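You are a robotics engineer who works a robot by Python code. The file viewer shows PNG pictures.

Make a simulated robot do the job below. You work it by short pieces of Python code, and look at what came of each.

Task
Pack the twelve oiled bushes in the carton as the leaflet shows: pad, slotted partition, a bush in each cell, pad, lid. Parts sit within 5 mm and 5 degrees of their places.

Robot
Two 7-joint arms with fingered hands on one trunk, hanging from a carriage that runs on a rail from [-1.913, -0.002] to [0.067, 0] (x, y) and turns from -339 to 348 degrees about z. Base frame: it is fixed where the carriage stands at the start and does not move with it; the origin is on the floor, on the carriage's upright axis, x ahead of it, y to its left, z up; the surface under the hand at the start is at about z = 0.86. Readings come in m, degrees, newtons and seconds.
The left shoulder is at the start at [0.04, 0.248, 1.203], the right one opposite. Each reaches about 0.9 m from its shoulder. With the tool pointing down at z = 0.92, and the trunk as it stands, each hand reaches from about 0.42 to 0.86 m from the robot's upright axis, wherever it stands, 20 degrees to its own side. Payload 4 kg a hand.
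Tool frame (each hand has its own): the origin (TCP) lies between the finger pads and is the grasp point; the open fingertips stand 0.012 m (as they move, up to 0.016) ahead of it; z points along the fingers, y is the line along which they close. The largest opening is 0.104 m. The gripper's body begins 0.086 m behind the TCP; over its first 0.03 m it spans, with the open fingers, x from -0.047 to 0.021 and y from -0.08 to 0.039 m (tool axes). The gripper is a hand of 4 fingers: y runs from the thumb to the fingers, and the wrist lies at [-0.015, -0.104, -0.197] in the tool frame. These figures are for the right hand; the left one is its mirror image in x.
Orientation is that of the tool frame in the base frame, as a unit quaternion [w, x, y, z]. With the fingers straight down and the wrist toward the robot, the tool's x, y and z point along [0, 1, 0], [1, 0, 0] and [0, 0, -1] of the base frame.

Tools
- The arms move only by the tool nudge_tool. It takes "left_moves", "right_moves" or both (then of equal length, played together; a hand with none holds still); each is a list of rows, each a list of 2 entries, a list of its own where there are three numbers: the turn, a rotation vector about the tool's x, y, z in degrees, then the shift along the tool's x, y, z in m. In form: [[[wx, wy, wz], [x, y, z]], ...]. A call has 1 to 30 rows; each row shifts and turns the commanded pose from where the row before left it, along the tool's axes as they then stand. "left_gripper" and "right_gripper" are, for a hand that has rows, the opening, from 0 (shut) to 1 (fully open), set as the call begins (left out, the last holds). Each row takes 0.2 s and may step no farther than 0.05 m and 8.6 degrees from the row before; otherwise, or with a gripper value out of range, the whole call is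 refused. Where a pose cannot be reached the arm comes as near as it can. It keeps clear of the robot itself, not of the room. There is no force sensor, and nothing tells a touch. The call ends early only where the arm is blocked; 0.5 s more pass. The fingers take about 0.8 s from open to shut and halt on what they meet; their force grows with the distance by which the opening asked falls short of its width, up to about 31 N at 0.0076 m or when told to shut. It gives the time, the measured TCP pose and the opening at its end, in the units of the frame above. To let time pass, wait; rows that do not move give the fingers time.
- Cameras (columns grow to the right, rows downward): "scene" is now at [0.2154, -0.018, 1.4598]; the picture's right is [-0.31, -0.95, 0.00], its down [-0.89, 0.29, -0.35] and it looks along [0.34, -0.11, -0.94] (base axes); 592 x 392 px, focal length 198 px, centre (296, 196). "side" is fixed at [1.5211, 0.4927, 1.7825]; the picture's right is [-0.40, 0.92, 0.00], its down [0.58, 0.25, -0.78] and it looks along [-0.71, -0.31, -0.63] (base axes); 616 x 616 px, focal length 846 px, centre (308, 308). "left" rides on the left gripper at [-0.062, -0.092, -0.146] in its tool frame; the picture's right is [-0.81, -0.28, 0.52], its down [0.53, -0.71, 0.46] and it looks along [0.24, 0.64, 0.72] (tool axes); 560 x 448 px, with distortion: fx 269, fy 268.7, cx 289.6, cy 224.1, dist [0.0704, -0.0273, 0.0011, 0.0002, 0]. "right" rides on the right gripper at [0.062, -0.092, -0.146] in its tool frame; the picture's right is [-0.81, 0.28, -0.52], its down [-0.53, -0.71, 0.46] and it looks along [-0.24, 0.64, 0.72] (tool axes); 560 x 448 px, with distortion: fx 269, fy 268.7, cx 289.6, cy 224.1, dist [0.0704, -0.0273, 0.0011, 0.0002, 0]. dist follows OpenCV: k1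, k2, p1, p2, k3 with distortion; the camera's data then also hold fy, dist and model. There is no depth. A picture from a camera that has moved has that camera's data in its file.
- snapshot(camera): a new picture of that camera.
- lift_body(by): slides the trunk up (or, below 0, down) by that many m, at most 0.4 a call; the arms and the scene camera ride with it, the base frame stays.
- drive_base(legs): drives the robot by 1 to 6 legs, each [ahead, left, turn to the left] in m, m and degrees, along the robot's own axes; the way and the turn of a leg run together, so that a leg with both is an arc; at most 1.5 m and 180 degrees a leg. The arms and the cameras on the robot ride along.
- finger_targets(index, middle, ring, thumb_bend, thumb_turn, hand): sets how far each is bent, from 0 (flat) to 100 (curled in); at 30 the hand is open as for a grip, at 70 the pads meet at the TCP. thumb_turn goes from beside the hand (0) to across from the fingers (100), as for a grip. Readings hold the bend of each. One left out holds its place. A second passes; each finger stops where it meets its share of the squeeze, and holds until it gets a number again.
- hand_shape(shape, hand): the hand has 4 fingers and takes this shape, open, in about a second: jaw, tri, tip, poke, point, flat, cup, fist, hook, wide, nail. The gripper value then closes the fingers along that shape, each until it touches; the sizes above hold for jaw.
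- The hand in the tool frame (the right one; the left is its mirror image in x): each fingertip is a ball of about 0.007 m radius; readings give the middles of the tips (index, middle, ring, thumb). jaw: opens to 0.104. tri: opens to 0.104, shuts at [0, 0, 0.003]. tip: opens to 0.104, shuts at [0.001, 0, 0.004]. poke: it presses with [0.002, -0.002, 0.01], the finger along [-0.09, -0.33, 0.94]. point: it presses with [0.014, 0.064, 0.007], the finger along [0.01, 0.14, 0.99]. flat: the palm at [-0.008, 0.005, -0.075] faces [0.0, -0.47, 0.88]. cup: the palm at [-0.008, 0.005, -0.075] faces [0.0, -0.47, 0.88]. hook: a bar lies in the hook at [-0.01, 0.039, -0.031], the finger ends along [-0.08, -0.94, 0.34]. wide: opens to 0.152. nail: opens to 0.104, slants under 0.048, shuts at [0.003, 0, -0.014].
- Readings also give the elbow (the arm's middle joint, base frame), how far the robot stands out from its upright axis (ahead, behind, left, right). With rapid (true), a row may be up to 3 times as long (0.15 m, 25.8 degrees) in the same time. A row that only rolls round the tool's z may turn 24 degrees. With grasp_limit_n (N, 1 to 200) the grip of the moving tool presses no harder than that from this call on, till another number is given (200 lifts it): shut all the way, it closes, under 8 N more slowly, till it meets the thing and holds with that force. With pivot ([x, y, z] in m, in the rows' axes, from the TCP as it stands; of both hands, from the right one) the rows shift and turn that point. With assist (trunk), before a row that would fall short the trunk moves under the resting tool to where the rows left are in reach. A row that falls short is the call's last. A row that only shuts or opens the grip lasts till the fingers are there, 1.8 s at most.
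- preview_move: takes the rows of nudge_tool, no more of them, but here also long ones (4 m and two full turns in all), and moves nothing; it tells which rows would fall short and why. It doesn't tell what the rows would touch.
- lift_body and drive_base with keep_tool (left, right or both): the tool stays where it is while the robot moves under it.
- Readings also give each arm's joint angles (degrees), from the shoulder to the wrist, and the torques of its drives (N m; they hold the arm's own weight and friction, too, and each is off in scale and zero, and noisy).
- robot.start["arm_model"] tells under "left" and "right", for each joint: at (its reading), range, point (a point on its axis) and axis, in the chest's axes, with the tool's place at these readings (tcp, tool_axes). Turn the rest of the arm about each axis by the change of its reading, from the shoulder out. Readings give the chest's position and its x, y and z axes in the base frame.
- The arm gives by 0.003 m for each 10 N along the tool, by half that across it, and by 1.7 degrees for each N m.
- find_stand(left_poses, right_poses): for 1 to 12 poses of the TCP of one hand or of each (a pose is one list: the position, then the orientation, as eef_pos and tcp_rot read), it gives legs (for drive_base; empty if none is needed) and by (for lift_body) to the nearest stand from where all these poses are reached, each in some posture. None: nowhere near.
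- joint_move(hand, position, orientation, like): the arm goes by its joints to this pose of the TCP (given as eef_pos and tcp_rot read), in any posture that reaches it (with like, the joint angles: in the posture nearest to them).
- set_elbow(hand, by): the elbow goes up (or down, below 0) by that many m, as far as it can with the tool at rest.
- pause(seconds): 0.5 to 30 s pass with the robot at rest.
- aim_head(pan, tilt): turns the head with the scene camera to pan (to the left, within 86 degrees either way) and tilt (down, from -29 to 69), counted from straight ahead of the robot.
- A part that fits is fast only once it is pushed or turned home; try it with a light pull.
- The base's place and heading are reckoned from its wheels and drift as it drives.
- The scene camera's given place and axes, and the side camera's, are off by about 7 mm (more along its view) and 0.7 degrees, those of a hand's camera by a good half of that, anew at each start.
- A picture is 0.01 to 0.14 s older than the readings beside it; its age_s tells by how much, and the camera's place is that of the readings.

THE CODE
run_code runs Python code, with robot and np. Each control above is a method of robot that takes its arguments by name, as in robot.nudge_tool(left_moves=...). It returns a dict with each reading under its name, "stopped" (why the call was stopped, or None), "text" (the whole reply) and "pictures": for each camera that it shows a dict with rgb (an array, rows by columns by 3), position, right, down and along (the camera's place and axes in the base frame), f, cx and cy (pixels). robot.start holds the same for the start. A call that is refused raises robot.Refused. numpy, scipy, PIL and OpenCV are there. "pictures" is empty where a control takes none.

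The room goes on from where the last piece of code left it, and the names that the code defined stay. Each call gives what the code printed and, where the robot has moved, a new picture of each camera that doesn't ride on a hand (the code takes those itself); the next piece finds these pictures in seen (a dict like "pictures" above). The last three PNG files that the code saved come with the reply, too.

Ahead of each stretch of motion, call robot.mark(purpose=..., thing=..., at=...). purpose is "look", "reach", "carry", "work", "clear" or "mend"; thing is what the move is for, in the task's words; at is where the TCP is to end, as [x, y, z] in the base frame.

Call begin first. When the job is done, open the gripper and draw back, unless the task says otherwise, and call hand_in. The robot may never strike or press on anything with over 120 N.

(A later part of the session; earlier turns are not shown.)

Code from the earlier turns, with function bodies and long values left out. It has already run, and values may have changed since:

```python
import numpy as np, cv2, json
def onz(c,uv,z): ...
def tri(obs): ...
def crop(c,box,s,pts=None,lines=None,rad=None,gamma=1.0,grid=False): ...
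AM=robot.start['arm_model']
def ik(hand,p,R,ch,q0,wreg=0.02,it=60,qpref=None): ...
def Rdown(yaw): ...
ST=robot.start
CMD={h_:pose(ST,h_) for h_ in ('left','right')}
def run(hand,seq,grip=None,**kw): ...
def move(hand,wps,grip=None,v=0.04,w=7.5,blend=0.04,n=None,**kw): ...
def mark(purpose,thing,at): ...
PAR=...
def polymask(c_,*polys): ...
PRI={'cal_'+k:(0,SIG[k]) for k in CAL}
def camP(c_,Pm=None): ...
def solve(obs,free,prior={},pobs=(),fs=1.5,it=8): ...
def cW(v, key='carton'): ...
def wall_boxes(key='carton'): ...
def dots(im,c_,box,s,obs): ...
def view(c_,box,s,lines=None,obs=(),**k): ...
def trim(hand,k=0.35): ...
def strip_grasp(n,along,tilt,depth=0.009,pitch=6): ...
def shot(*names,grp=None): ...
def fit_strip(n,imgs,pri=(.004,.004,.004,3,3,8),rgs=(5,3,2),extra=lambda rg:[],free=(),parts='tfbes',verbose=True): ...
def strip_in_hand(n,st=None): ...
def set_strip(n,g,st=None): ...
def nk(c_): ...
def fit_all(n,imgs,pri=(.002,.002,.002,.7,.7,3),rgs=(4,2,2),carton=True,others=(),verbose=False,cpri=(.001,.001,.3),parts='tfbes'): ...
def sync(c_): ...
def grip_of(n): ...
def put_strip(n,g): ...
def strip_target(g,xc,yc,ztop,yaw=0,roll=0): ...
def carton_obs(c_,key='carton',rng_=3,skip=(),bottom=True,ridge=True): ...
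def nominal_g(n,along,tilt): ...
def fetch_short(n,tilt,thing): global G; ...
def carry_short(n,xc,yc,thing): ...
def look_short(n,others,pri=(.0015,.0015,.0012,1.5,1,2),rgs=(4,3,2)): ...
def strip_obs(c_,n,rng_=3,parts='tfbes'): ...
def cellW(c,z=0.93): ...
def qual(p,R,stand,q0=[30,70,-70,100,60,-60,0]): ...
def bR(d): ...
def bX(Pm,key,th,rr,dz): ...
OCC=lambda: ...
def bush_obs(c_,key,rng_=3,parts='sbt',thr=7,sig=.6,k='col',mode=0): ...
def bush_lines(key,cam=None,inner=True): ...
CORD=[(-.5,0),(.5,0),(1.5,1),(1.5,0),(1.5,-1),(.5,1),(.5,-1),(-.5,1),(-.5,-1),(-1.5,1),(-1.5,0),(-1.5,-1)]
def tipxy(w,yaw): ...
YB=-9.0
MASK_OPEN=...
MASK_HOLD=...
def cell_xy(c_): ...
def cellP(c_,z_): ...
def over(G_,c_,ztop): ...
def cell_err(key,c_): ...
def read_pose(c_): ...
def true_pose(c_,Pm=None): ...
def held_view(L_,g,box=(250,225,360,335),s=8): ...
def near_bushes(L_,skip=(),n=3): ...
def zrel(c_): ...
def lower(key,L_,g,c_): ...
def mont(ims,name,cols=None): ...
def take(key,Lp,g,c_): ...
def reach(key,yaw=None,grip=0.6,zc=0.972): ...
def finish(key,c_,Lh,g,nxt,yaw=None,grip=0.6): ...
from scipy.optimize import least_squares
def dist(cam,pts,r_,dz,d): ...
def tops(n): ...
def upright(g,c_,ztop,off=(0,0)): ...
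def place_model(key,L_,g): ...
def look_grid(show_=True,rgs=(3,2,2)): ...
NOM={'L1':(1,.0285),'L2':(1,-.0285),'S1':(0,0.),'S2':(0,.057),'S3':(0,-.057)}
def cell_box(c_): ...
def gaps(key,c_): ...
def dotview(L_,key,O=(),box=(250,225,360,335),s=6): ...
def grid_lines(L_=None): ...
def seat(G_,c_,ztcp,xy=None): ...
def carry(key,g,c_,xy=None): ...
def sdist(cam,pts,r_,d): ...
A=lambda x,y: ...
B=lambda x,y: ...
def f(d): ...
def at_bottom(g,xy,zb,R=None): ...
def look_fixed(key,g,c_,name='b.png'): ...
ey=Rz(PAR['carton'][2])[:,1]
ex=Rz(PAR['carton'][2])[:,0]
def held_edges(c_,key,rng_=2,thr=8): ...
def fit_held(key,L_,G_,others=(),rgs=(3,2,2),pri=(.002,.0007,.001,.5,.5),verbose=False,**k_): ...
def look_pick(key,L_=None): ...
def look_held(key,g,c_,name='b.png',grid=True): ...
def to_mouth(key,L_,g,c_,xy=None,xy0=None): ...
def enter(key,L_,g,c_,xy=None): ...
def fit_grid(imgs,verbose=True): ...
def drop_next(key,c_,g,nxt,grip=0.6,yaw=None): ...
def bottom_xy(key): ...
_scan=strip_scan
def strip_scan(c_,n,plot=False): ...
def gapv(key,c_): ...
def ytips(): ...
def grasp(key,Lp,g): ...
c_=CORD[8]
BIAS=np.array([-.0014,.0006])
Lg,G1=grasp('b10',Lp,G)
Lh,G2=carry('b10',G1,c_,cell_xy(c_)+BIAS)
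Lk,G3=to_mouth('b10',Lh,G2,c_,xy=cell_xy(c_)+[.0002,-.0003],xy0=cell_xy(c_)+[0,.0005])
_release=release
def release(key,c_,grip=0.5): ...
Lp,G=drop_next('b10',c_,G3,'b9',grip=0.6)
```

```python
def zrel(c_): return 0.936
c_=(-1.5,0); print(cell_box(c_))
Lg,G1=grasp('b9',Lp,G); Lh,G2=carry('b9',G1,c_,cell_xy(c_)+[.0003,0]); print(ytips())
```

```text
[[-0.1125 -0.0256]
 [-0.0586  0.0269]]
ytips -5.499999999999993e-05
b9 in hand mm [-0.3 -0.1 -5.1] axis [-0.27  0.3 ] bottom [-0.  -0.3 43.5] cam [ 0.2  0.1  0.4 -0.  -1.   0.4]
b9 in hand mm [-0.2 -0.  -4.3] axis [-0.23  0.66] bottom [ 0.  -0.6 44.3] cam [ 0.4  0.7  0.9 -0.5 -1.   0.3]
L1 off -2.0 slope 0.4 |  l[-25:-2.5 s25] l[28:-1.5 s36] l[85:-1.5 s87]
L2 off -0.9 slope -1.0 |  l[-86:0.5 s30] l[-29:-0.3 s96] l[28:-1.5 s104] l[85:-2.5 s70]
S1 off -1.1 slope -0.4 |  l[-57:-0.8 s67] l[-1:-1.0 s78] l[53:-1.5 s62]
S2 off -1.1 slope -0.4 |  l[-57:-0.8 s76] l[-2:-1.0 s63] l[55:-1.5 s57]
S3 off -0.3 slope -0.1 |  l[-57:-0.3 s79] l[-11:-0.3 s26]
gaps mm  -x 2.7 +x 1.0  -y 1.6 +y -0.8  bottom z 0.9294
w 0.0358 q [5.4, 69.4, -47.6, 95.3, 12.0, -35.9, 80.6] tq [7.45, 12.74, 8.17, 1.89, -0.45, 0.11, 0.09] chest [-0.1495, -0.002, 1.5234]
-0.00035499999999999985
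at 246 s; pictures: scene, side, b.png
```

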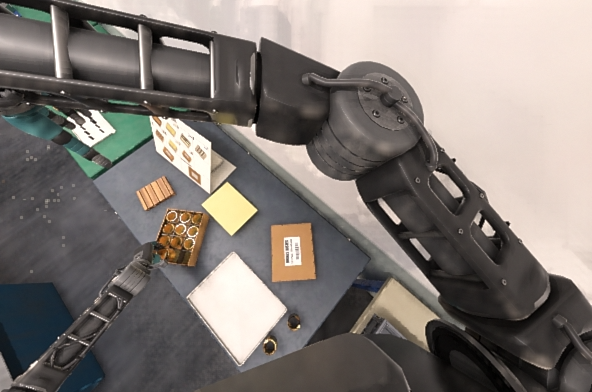

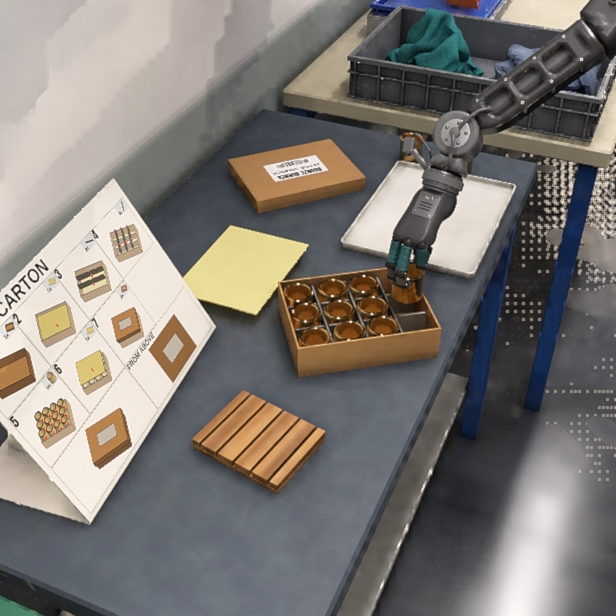

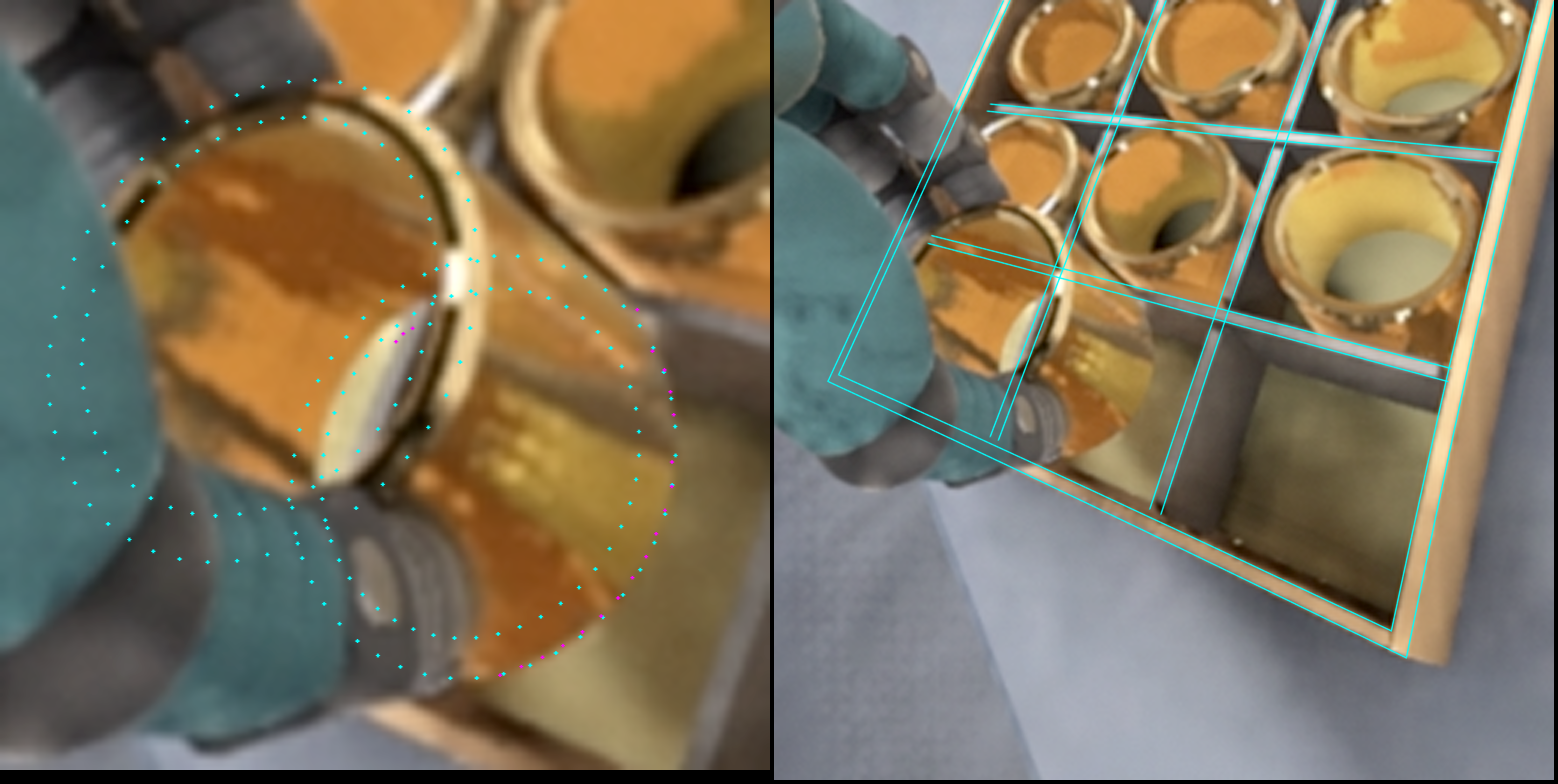

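```python
def set_strip(n,off,slope):
    ax,v0=NOM[n]; ctr=[0,v0+off/1000,0] if ax==1 else [v0+off/1000,0,0]; PAR['s'+n]=np.r_[cW(ctr)[:2],0.9109,PAR['carton'][2]+(slope if ax==1 else 90-slope),0,0]
set_strip('L1',-1.25,-0.15); gaps('b9',c_)
def strip_scan(c_,n,plot=False): return [r_ for r_ in _scan(c_,n) if c_['name']!='left' or r_[2]>=28]
Lk,G3=to_mouth('b9',Lh,G2,c_); print(ytips())
Dk=shot('side'); mont([view(Dk,(372,258,447,345),10,bush_lines('b9')+grid_lines(),gamma=.7)],'c.png')
```

```text
gaps mm  -x 2.7 +x 1.0  -y 1.6 +y 0.8  bottom z 0.9294
b9 in hand mm [-0.9  0.1 -4.5] axis [-0.19  0.6 ] bottom [-0.7 -0.4 44.1] cam [ 1.2  1.1  0.5  0.2 -1.4  1.6]
L1 off -2.2 slope 0.5 |  l[-25:-2.5 s35] l[28:-1.8 s54] l[85:-1.5 s95]
L2 off -1.0 slope -1.0 |  l[-29:-0.5 s120] l[28:-1.5 s122] l[85:-2.5 s79]
S1 off -1.3 slope -0.3 |  l[-57:-1.0 s83] l[-1:-1.2 s97] l[52:-1.5 s70]
S2 off -1.2 slope -0.5 |  l[-57:-0.8 s102] l[-3:-1.0 s101] l[55:-1.8 s83]
S3 off -0.3 slope -0.1 |  l[-57:-0.3 s109]
gaps mm  -x 2.5 +x 1.1  -y 1.8 +y -1.1  bottom z 0.9145
w 0.0353 q [5.5, 67.3, -47.9, 92.3, 11.5, -34.2, 80.0] tq [7.83, 12.63, 7.76, 2.24, -0.43, 0.02, 0.07] chest [-0.1495, -0.002, 1.5234]
-0.00027999999999999943
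at 248 s; pictures: scene, side, b.png, c.png
```

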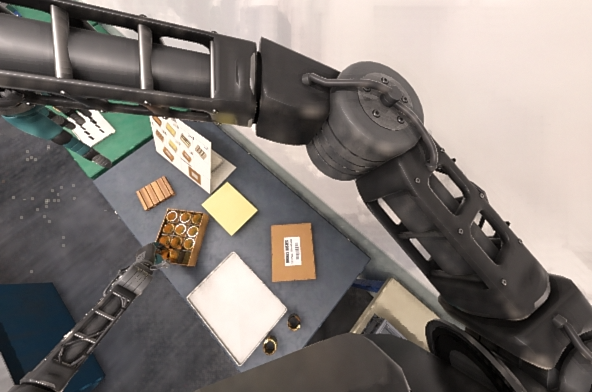

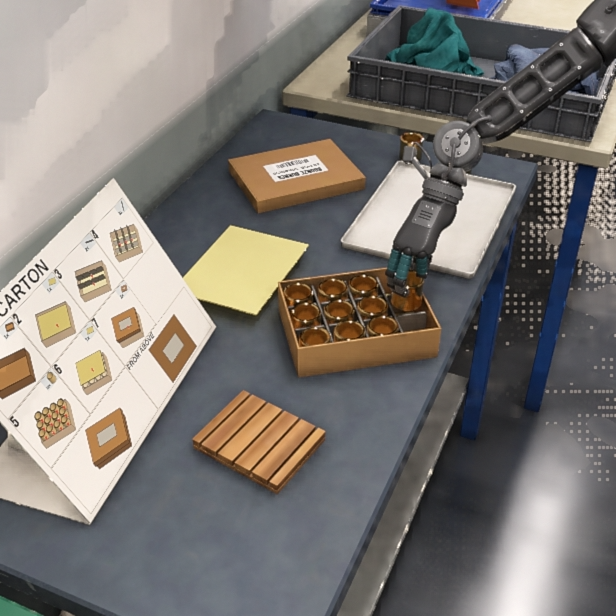

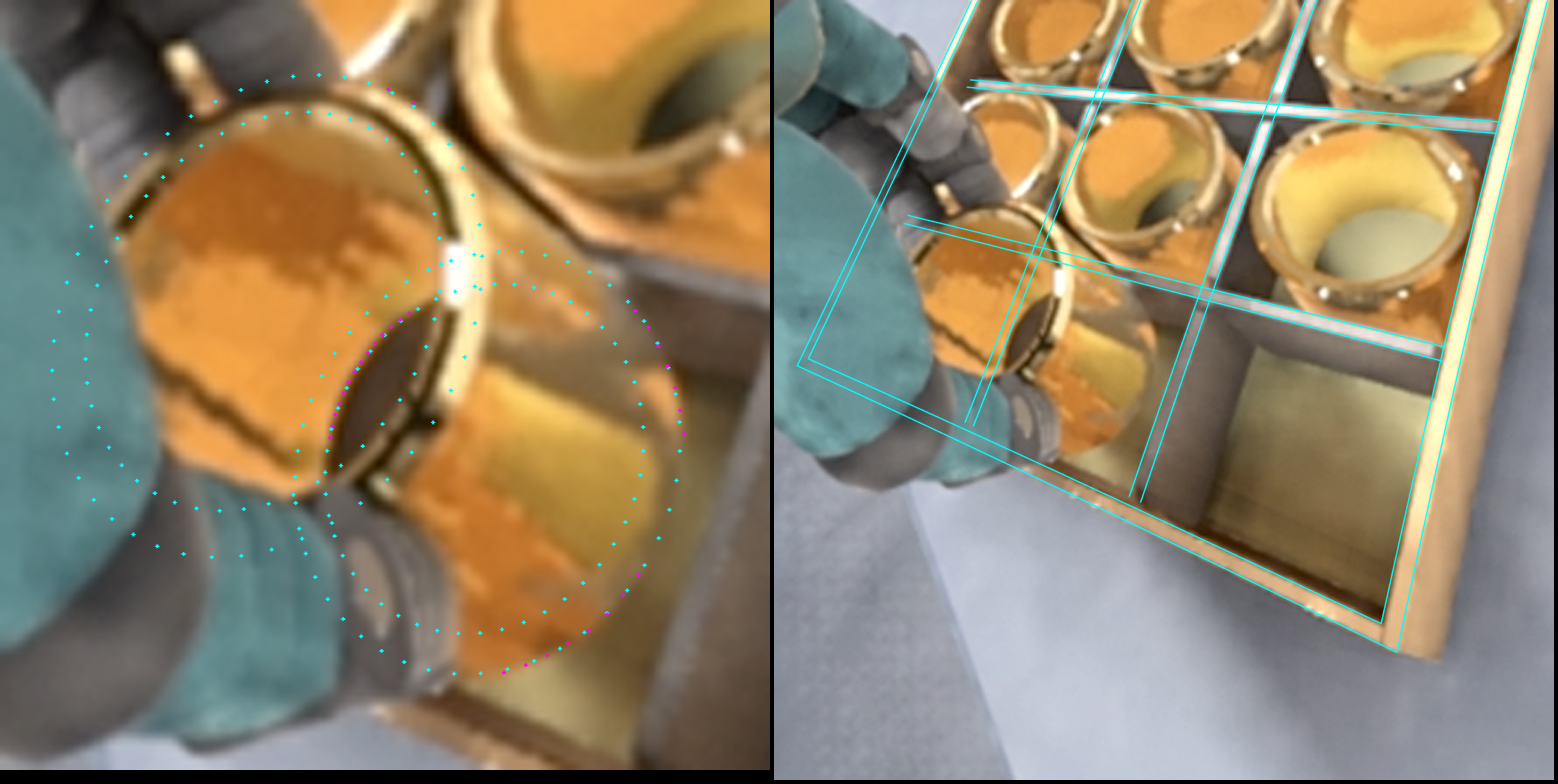

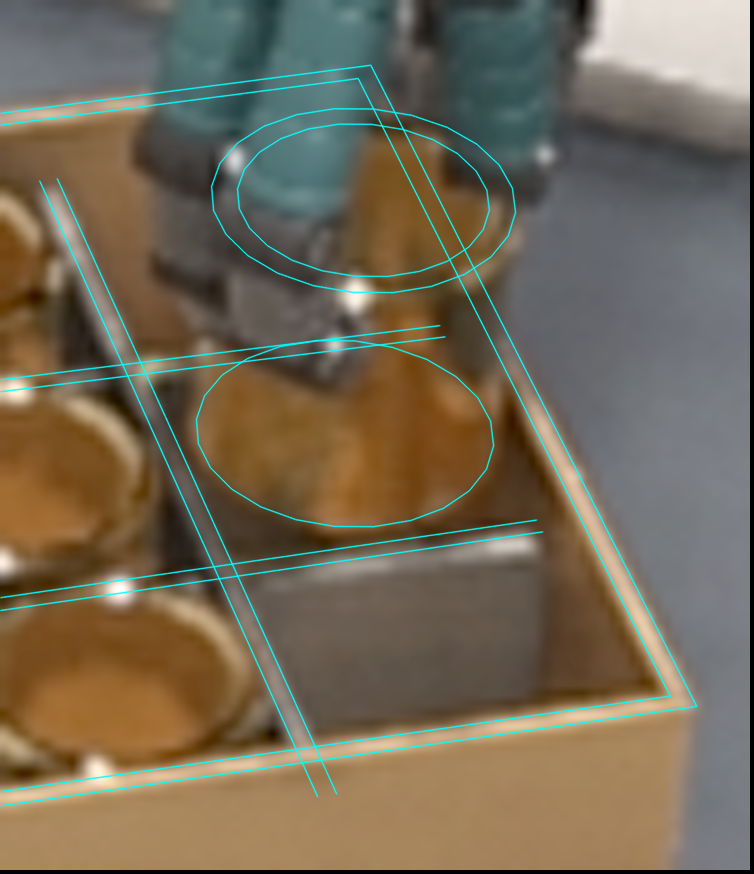

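```python
set_strip('L1',-1.25,-0.15); gaps('b9',c_)
sync(Lk); p,R=CMD['left']; dxy=-0.0009*ey-0.0007*ex
move('left',[(p+dxy+[0,0,-0.001],R),(p+dxy+[0,0,-0.0075],R)],v=0.003,blend=0.0005)
def strip_scan(c_,n,plot=False): return [r_ for r_ in _scan(c_,n) if c_['name']!='left' or r_[2]>=40]
Lk=look_fixed('b9',G3,c_)
```

```text
gaps mm  -x 2.5 +x 1.1  -y 1.8 +y 0.7  bottom z 0.9145
gaps mm  -x 2.1 +x 1.6  -y 0.9 +y 0.9  bottom z 0.9070
w 0.0354 tq [7.99, 13.06, 7.71, 2.45, -0.4, 0.02, 0.08] tcp [0.463  0.2005 0.9518]
at 249 s; pictures: scene, side, b.png
```

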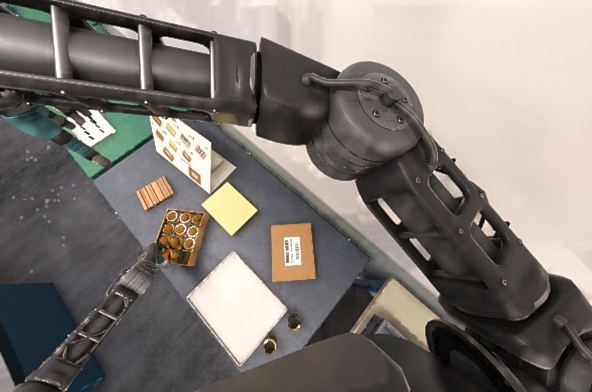

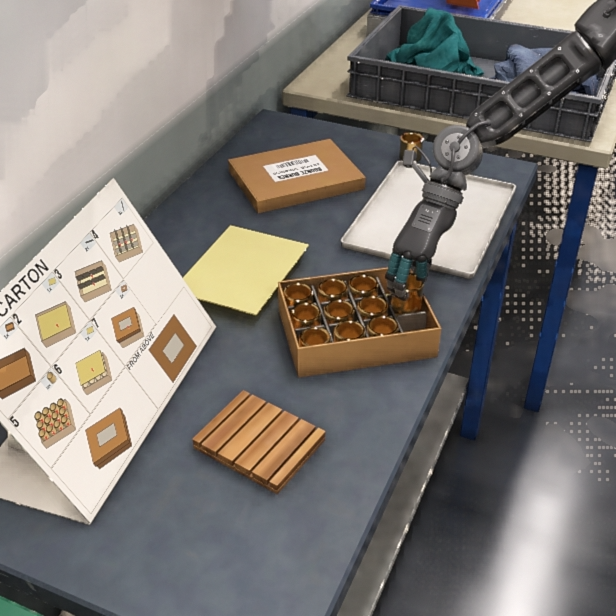

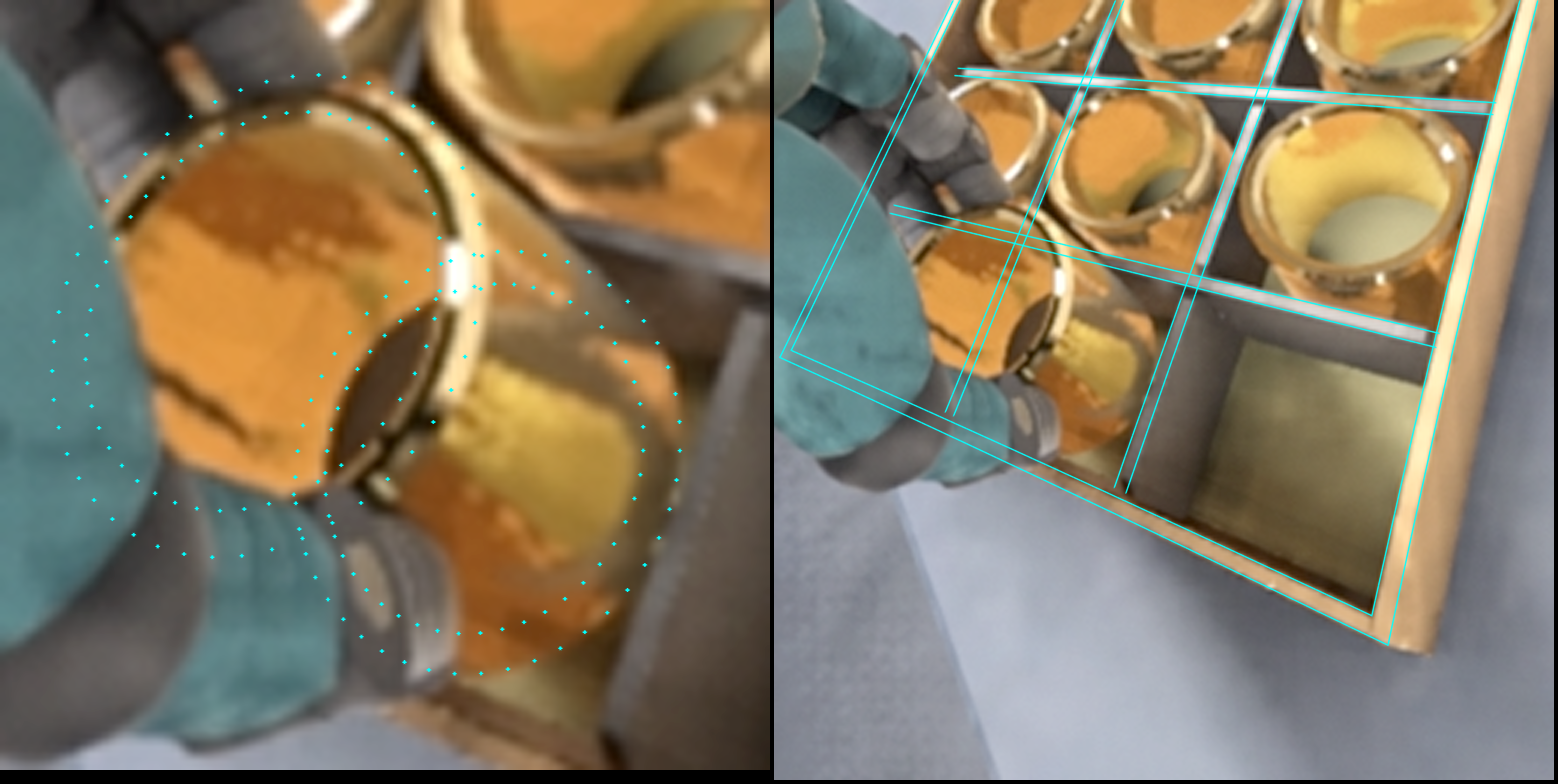

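```python
Dq,Sq=shot('side','scene')
mont([crop(Dq,(270,0,616,190),4,gamma=.8)],'a.png'); mont([crop(Sq,(330,255,480,392),7,gamma=.7)],'c.png')
```

```text
at 249 s; pictures: a.png, c.png
```

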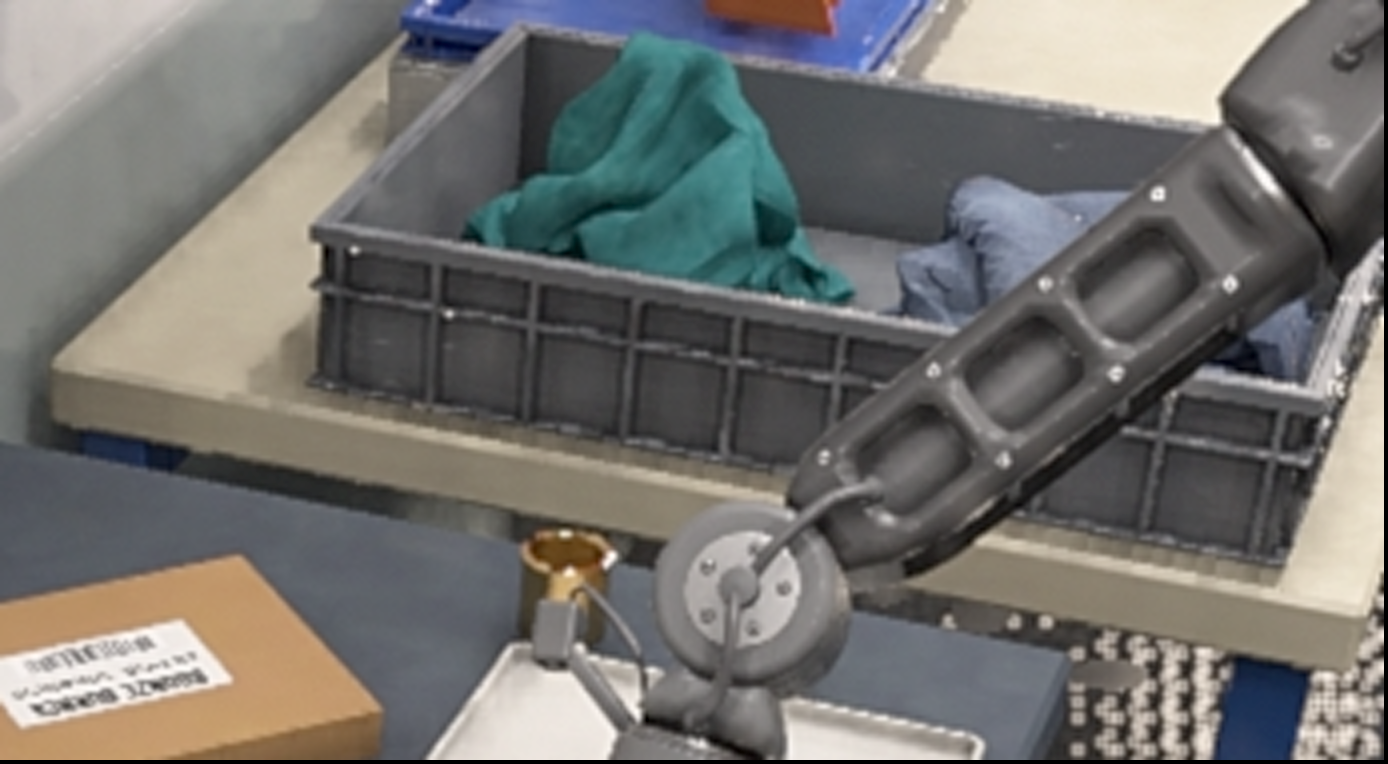

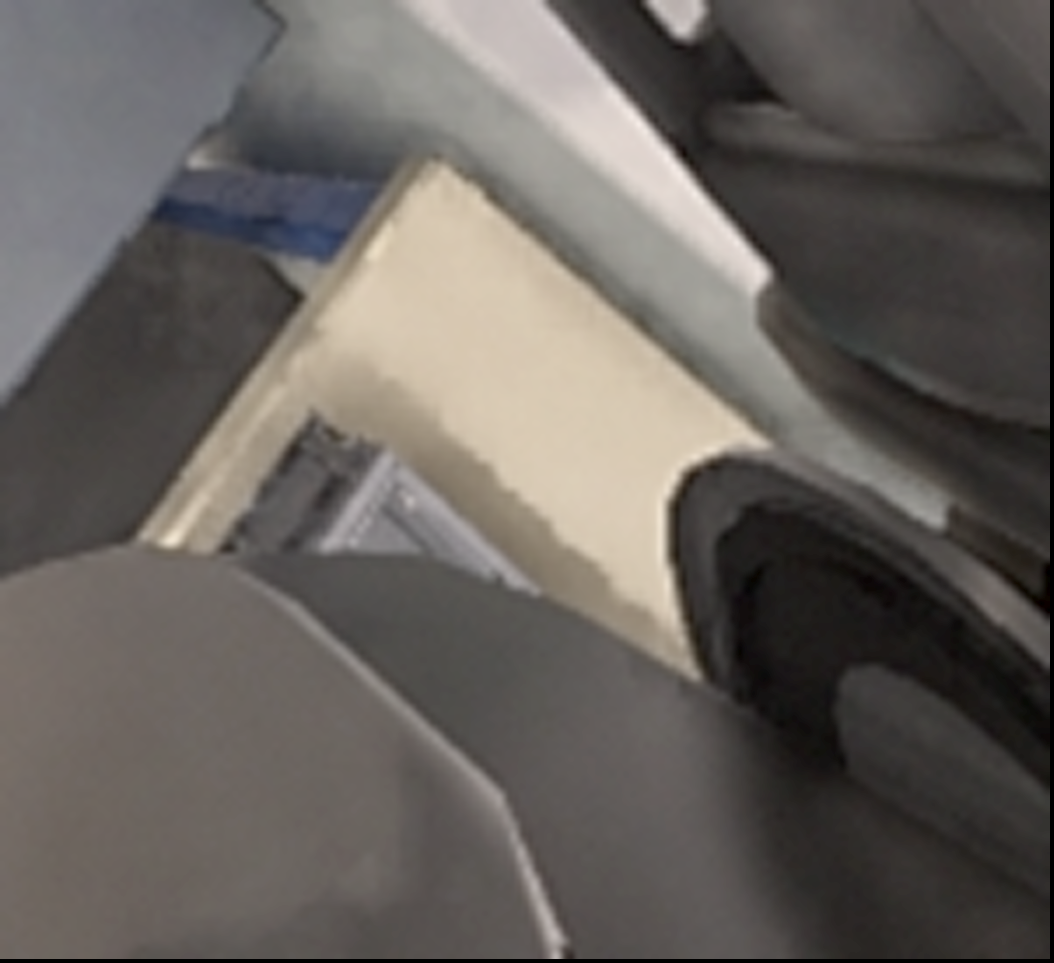

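```python
A=lambda x,y:(270+(x+.5)/4-.5,0+(y+.5)/4-.5); B=lambda x,y:(330+(x+.5)/7-.5,255+(y+.5)/7-.5)
cD=camP(Dq); cS=camP(Sq)
print('bench corner',tri([(cD,A(52,365)),(cS,B(438,160))])); Xc,e=tri([(cD,A(312,228)),(cS,B(385,452))]); print('crate top',Xc,e,'other end',onz(cD,A(1325,398),Xc[2]))
ch=(np.array(ST['chest position']),np.array(ST['chest axes']).T)
for k_ in ('b12','b11'):
    for yaw in (-9,-30,-50):
        p=np.r_[PAR[k_][:2],0.91]; R=Rdown(yaw); q,e,J=ik('left',p,R,ch,[-27.5,47.7,-70.1,111.9,-51.7,-74.2,118.8],qpref=[-27.5,47.7,-70.1,111.9,-51.7,-74.2,118.8])
        print(k_,PAR[k_][:3],yaw,'wrist',np.round(p+R@[.015,-.104,-.197],3),'cam',np.round(p+R@[-.062,-.092,-.146],3),np.round(q),round(e,4),np.round(J[3],3))
print(AM['left']['range'])
```

```text
bench corner (array([-0.2955, -0.3855,  0.856 ]), [array([0.4, 0. ]), array([ 0.1, -0.2])])
crate top [-0.3149 -0.2175  0.9672] [array([ 0.4, -0. ]), array([ 0.1, -0.3])] other end [[-0.3188  0.3798  0.9672]]
b12 [-0.0717  0.1391  0.9129] -9 wrist [-0.172  0.17   1.107] cam [-0.172  0.092  1.056] [-32.  41. -75. 107. -59. -79. 122.] 0.0001 [-0.017  0.426  1.294]
b12 [-0.0717  0.1391  0.9129] -30 wrist [-0.154  0.204  1.107] cam [-0.182  0.131  1.056] [-27.  47. -81. 108. -63. -69. 112.] 0.0 [0.022 0.437 1.305]
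b12 [-0.0717  0.1391  0.9129] -50 wrist [-0.127  0.228  1.107] cam [-0.178  0.17   1.056] [-23.  53. -84. 110. -66. -57. 102.] 0.0 [0.051 0.446 1.32 ]
b11 [-0.0894  0.0237  0.9128] -9 wrist [-0.19   0.055  1.107] cam [-0.19  -0.023  1.056] [-30.  23. -72. 100. -60. -81. 110.] 0.0 [-0.072  0.355  1.25 ]
b11 [-0.0894  0.0237  0.9128] -30 wrist [-0.172  0.089  1.107] cam [-0.2    0.016  1.056] [-24.  31. -79. 104. -58. -72.  99.] 0.0 [-0.025  0.375  1.253]
b11 [-0.0894  0.0237  0.9128] -50 wrist [-0.145  0.113  1.107] cam [-0.196  0.054  1.056] [-19.  37. -82. 107. -56. -61.  86.] 0.0 [0.014 0.388 1.261]
[[-66.0, 170.0], [-23.0, 147.0], [-147.0, 147.0], [2.0, 144.0], [-164.0, 164.0], [-115.0, 115.0], [-172.0, 172.0]]
at 249 s; pictures: none, as the robot has not moved
```

```python
sync(Lk); p,R=CMD['left']; t=p-0.0005*ey; t[2]=zrel(c_)
move('left',[(t,R)],v=0.007)
Lp,G=drop_next('b9',c_,G3,'b12',grip=0.64)
```

```text
gaps mm  -x 2.8 +x 0.9  -y 0.8 +y 0.9  bottom z 0.8917
w 0.0354 tq [7.45, 12.45, 7.54, 2.69, -0.43, 0.03, 0.1] tcp [0.4633 0.1998 0.9364]
q [-35.4, 39.8, -71.0, 106.1, -61.7, -76.8, 120.9] el [-0.0312, 0.4309, 1.3015] chest [-0.1494, -0.002, 1.5243]
b12 [-0.0722  0.1402  0.9129] in hand mm [ 2.1  0.7 -2.9] cam [ 0.5 -0.2  0.2 -0.1  1.7  1. ] seen ['b12', 'b11'] read [-0.0731, 0.1397, 0.9096]
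L1 off -0.4 slope -1.0 |  s[-86:1.3 s25] s[-27:0.5 s15] s[30:-1.0 s26] s[86:-1.8 s37] r[28:-1.8 s6] r[85:-2.0 s15]
L2 off -0.4 slope -0.7 |  s[-83:1.0 s23] s[-27:0.3 s34] s[29:-0.5 s29] s[86:-1.3 s20] r[-86:0.3 s25] r[-29:-0.3 s25] r[28:-1.3 s23] r[85:1.0 s7]
S1 off -0.7 slope -0.6 |  s[-57:0.2 s20] s[-1:-0.8 s53] s[51:-1.2 s29] r[-57:-0.2 s12] r[-1:-1.0 s35] r[55:4.5 s26]
S2 off -0.5 slope -0.5 |  s[-57:0.0 s55] s[-1:-0.5 s50] s[51:-1.0 s29] r[-57:0.0 s23] r[-1:-0.5 s12] r[55:-1.0 s18]
S3 off -0.1 slope -0.5 |  s[-57:0.5 s54] s[-1:0.0 s49] s[51:-0.5 s49] r[-57:-0.8 s13] r[55:-1.3 s14]
at 255 s; pictures: scene, side, b.png, a.png, c.png
```

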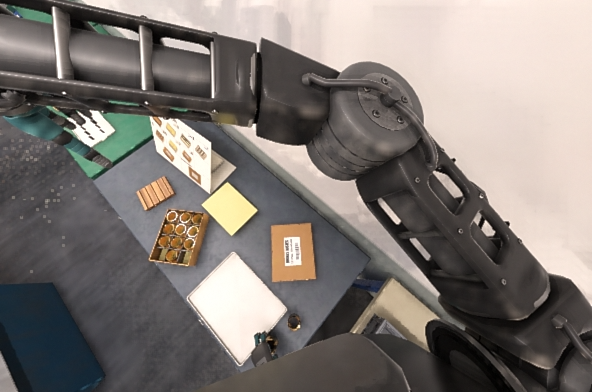

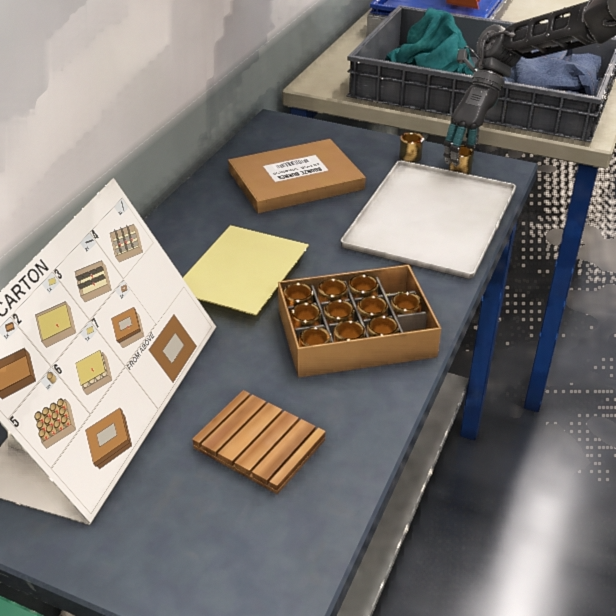

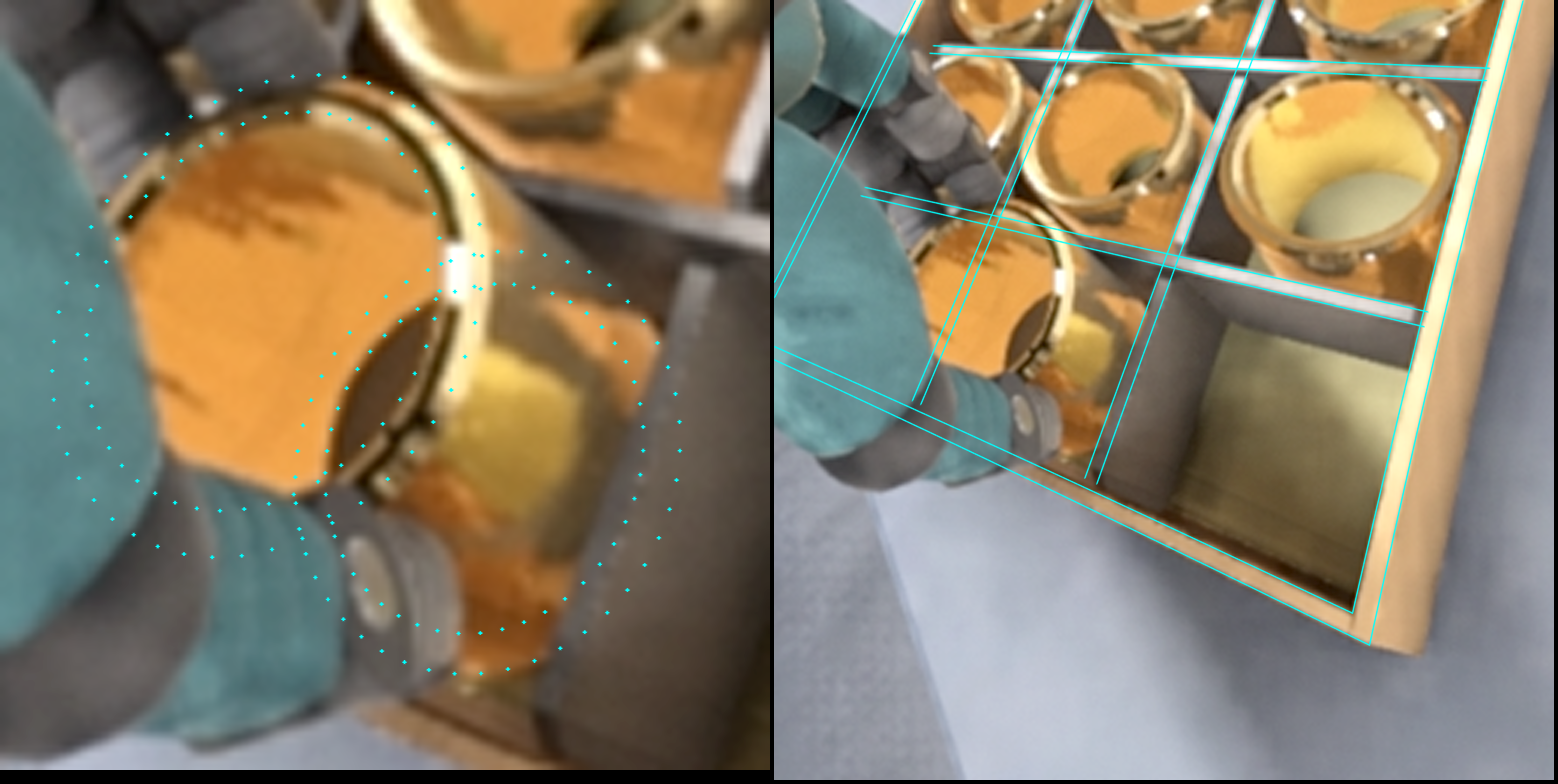

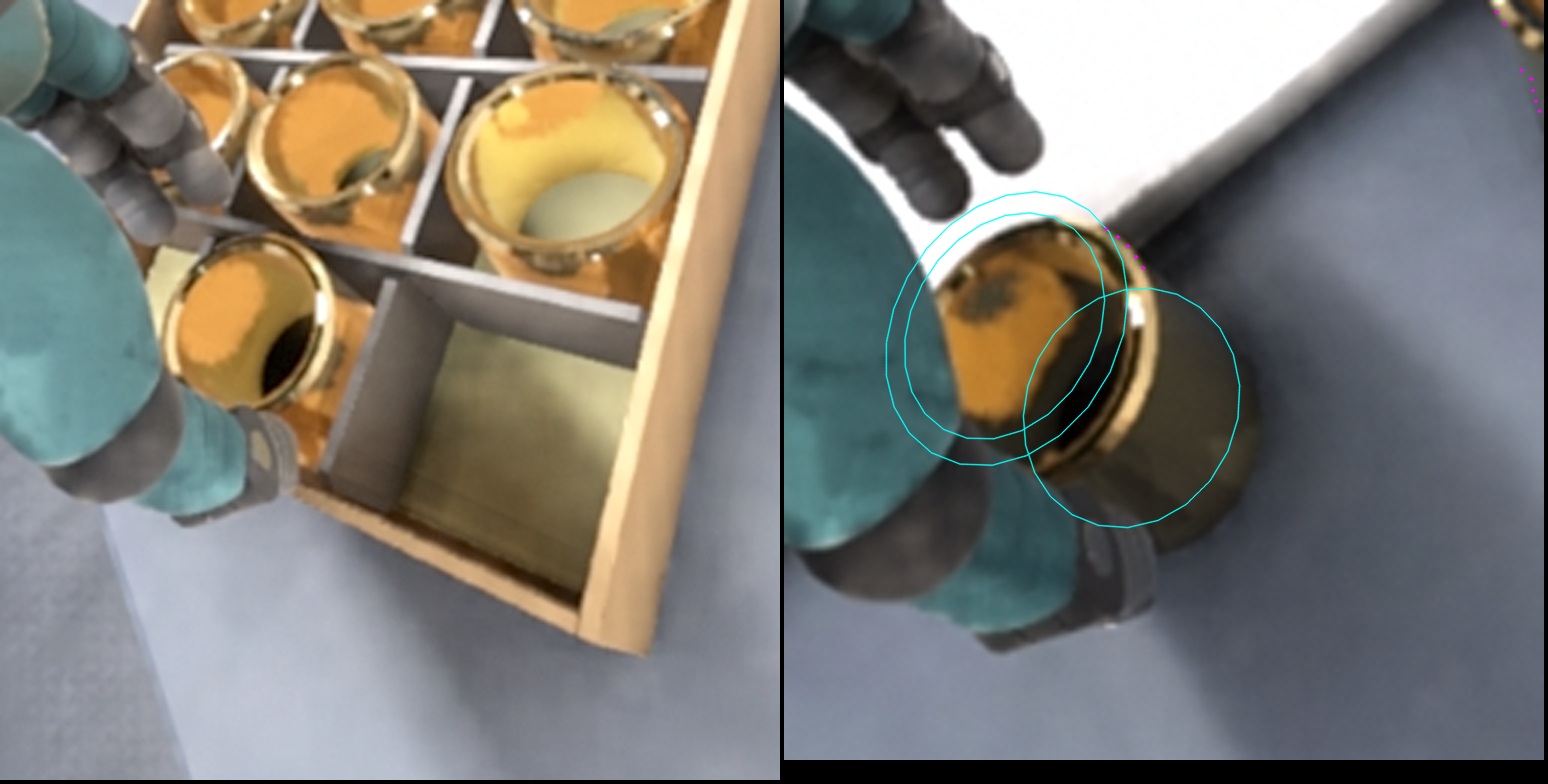

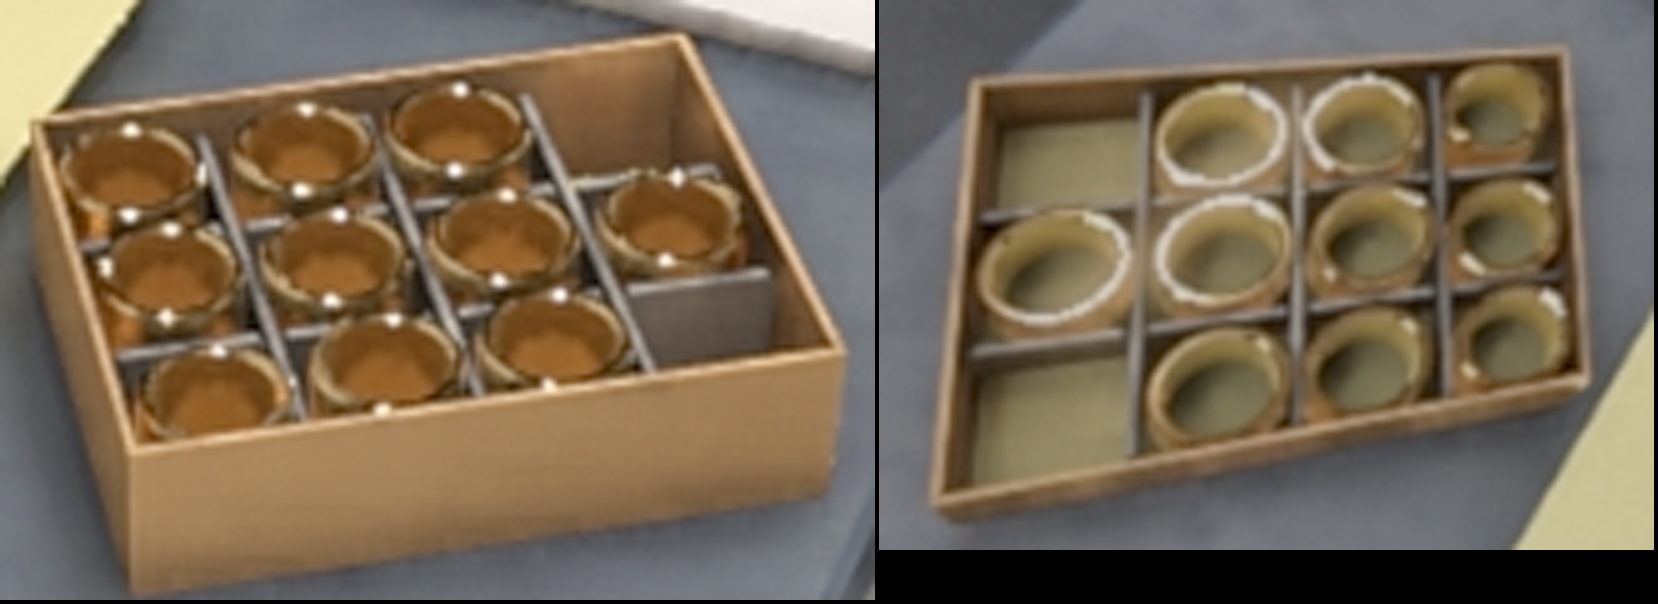

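```python
mont([crop(Lp,(250,230,365,345),8,gamma=.6),crop(Lp,(395,100,540,245),6,gamma=.6)],'a.png')
```

```text
at 255 s; pictures: a.png
```

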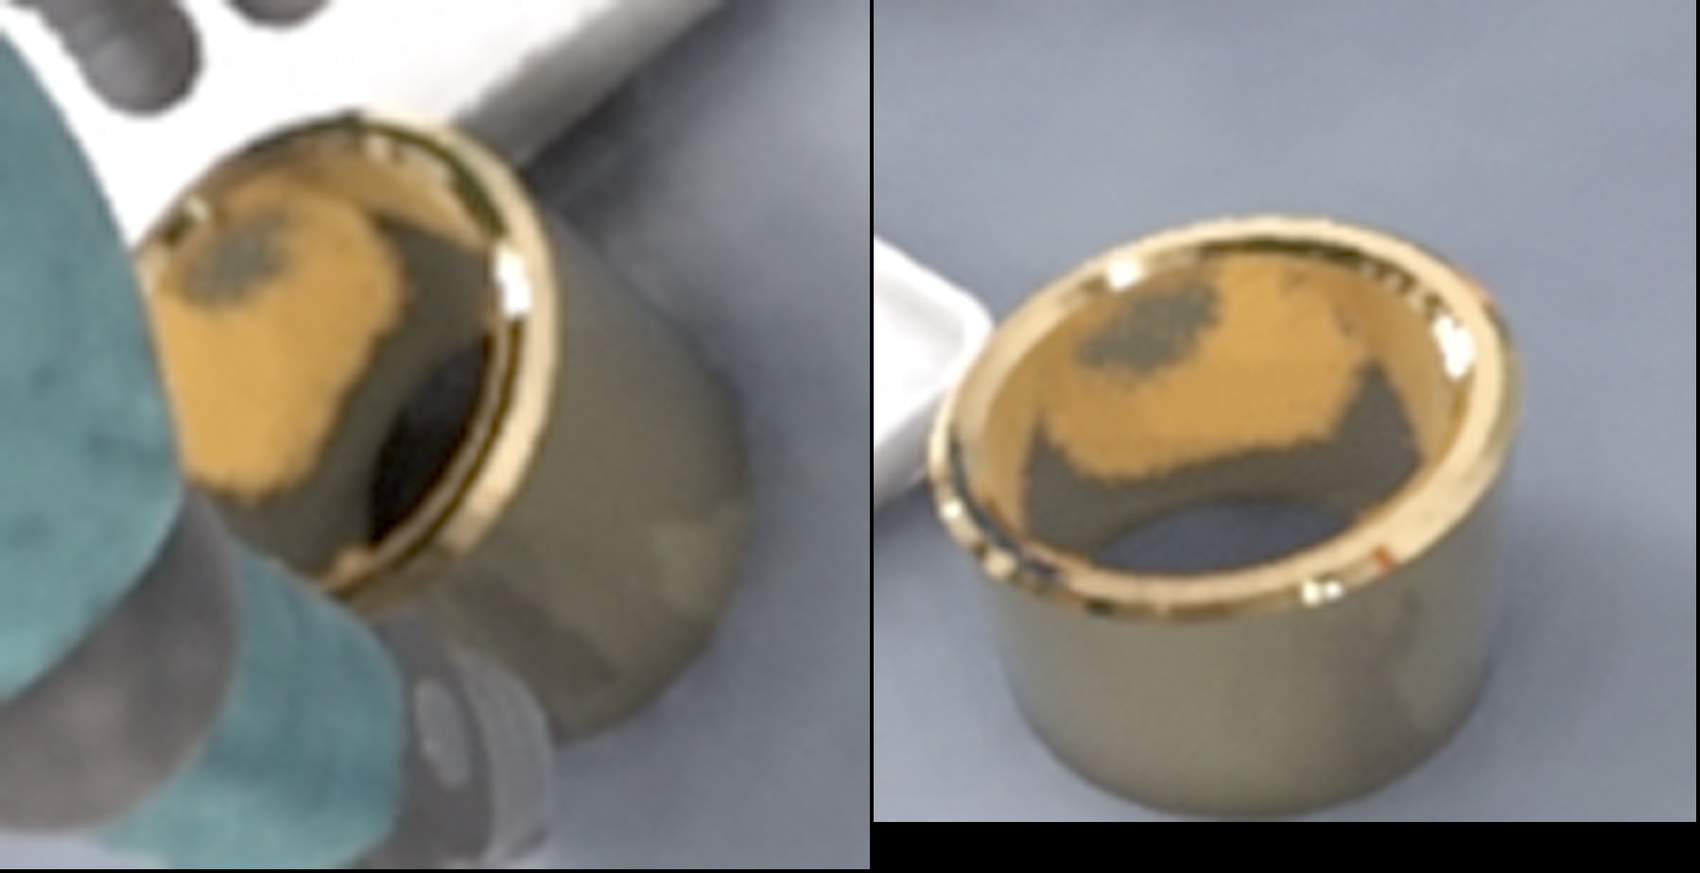

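```python
s_=1798/1700
A=lambda x,y:(250+(x*s_+.5)/8-.5,230+(y*s_+.5)/8-.5); B=lambda x,y:(395+(x*s_-924+.5)/6-.5,100+(y*s_+.5)/6-.5)
camL=camP(Lp); th=np.linspace(0,2*np.pi,2881)
pts={'b12':([A(*q_) for q_ in [(135,245),(200,178),(280,128),(360,108),(440,120)]],[A(*q_) for q_ in [(748,480),(738,570),(700,650),(640,710),(570,745)]]),
     'b11':([B(*q_) for q_ in [(940,420),(1010,320),(1130,245),(1270,215),(1400,232),(1490,295),(1522,380)]],[B(*q_) for q_ in [(1025,725),(1100,785),(1230,815),(1360,792),(1450,730)]])}
for k_,(top,bot) in pts.items():
    f=lambda d:np.r_[dist(camL,top,.0246,0.0003,np.r_[d,0,0]),dist(camL,bot,.0246,.0486,np.r_[d,0,0])]
    r_=least_squares(f,PAR[k_][:3]+[-.003,0,0],x_scale=.001); print(k_,PAR[k_][:3],r_.x,np.round(r_.fun,1))
    f2=lambda d:f(np.r_[d,.9125]); r2=least_squares(f2,r_.x[:2],x_scale=.001); print('   fixed z',r2.x,np.round(r2.fun,1))
    PAR[k_]=np.r_[r2.x,.9125,0,0]
p,R=true_pose(Lp); print(R.T@(PAR['b12'][:3]-p))
```

```text
b12 [-0.0722  0.1402  0.9129] [-0.0771  0.1401  0.9091] [0.2 0.5 0.4 0.2 0.9 0.4 0.3 0.1 0.  0.6]
   fixed z [-0.079   0.1399] [1.1 1.5 1.1 0.2 0.9 0.4 0.6 0.6 0.8 0.5]
b11 [-0.0921  0.0237  0.9128] [-0.0903  0.0219  0.9098] [0.3 0.9 0.4 0.  0.3 0.2 0.7 1.3 0.1 0.4 0.4 0.6]
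   fixed z [-0.0916  0.0232] [0.9 1.9 1.3 0.8 0.4 0.5 0.3 0.3 0.9 1.3 1.2 1.2]
[ 0.0007 -0.0059 -0.0026]
at 255 s; pictures: none, as the robot has not moved
```

```python
PAR['b12']=np.array([-0.0774,0.140,0.9097,0,0]); PAR['b11']=np.array([-0.0905,0.0222,0.9102,0,0])
sync(Lp); t=PAR['b12'][:3]+[0,0,-0.0035]; mark('reach','oiled bush',t)
move('left',[(t,Rdown(YB))],v=0.005)
def look_pick2(key):
    L_=shot('left'); polymask(L_,MASK_OPEN); pr=dict(PRI); pr[key]=(PAR[key].copy(),np.array([.0015,.0015,.001,.01,.01]))
    for rg in (4,2,2):
        O=bush_obs(L_,key,rg,thr=3,parts='b')+bush_obs(L_,key,rg,thr=9,parts='t',k='rb',mode=1,sig=.8)+held_edges(L_,key,rg,thr=3); solve(O,[key,nk(L_)],pr)
    p,R=true_pose(L_); g=(R.T@(PAR[key][:3]-p),R.T); print(key,PAR[key][:3],'in hand',np.round(g[0]*1000,1),'read',ST['left_eef_pos'])
    return L_,g,dotview(L_,key,O)
Lp,G,im=look_pick2('b12'); mont([im],'a.png')
c_=(-1.5,1); print(cell_box(c_))
Lg,G1=grasp('b12',Lp,G); mont([im,dotview(Lg,'b12')],'a.png')
assert G1[0][2]<-0.002
Lh,G2=carry('b12',G1,c_,cell_xy(c_)+[.0003,-.0003]); print(ytips())
```

```text
b12 [-0.0782  0.1404  0.9101] in hand [-0.7 -1.4 -4.9] read [-0.0764, 0.141, 0.9055]
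[[-0.1125  0.0311]
 [-0.0591  0.084 ]]
ytips 2.0000000000000486e-05
b12 in hand mm [-0.4 -0.4 -4.6] axis [-0.01  0.29] bottom [-0.4 -0.7 44. ] cam [ 0.1  0.1  0.  -0.1  0.7  0.6]
b12 in hand mm [ 0.8 -0.5 -4.3] axis [-0.26  0.4 ] bottom [ 1.  -0.9 44.3] cam [ 0.5  0.3  0.5  0.3 -1.3  0.4]
L1 off -1.1 slope -0.8 |  l[-29:-0.8 s84] l[28:-1.5 s94] l[85:-2.2 s126]
L2 off -0.9 slope -0.8 |  l[-86:0.3 s121] l[-29:-0.5 s124] l[28:-1.3 s144] l[85:-2.0 s84]
S1 off -1.2 slope -0.5 |  l[-53:-0.8 s79] l[-1:-1.2 s106] l[55:-1.8 s94]
S2 off -1.1 slope -0.6 |  l[-47:-0.8 s111] l[-2:-1.0 s108] l[55:-1.8 s79]
S3 off -0.3 slope -0.1 |  l[-55:-0.3 s109] l[-1:-0.3 s77]
gaps mm  -x 0.6 +x 3.0  -y 4.3 +y -0.3  bottom z 0.9268
w 0.0345 q [8.6, 67.7, -46.0, 84.4, 23.9, -28.8, 66.4] tq [8.45, 14.04, 8.43, 1.46, -0.29, 0.25, 0.08] chest [-0.1491, -0.0004, 1.5246]
-0.00030500000000000015
at 262 s; pictures: scene, side, a.png, b.png
```

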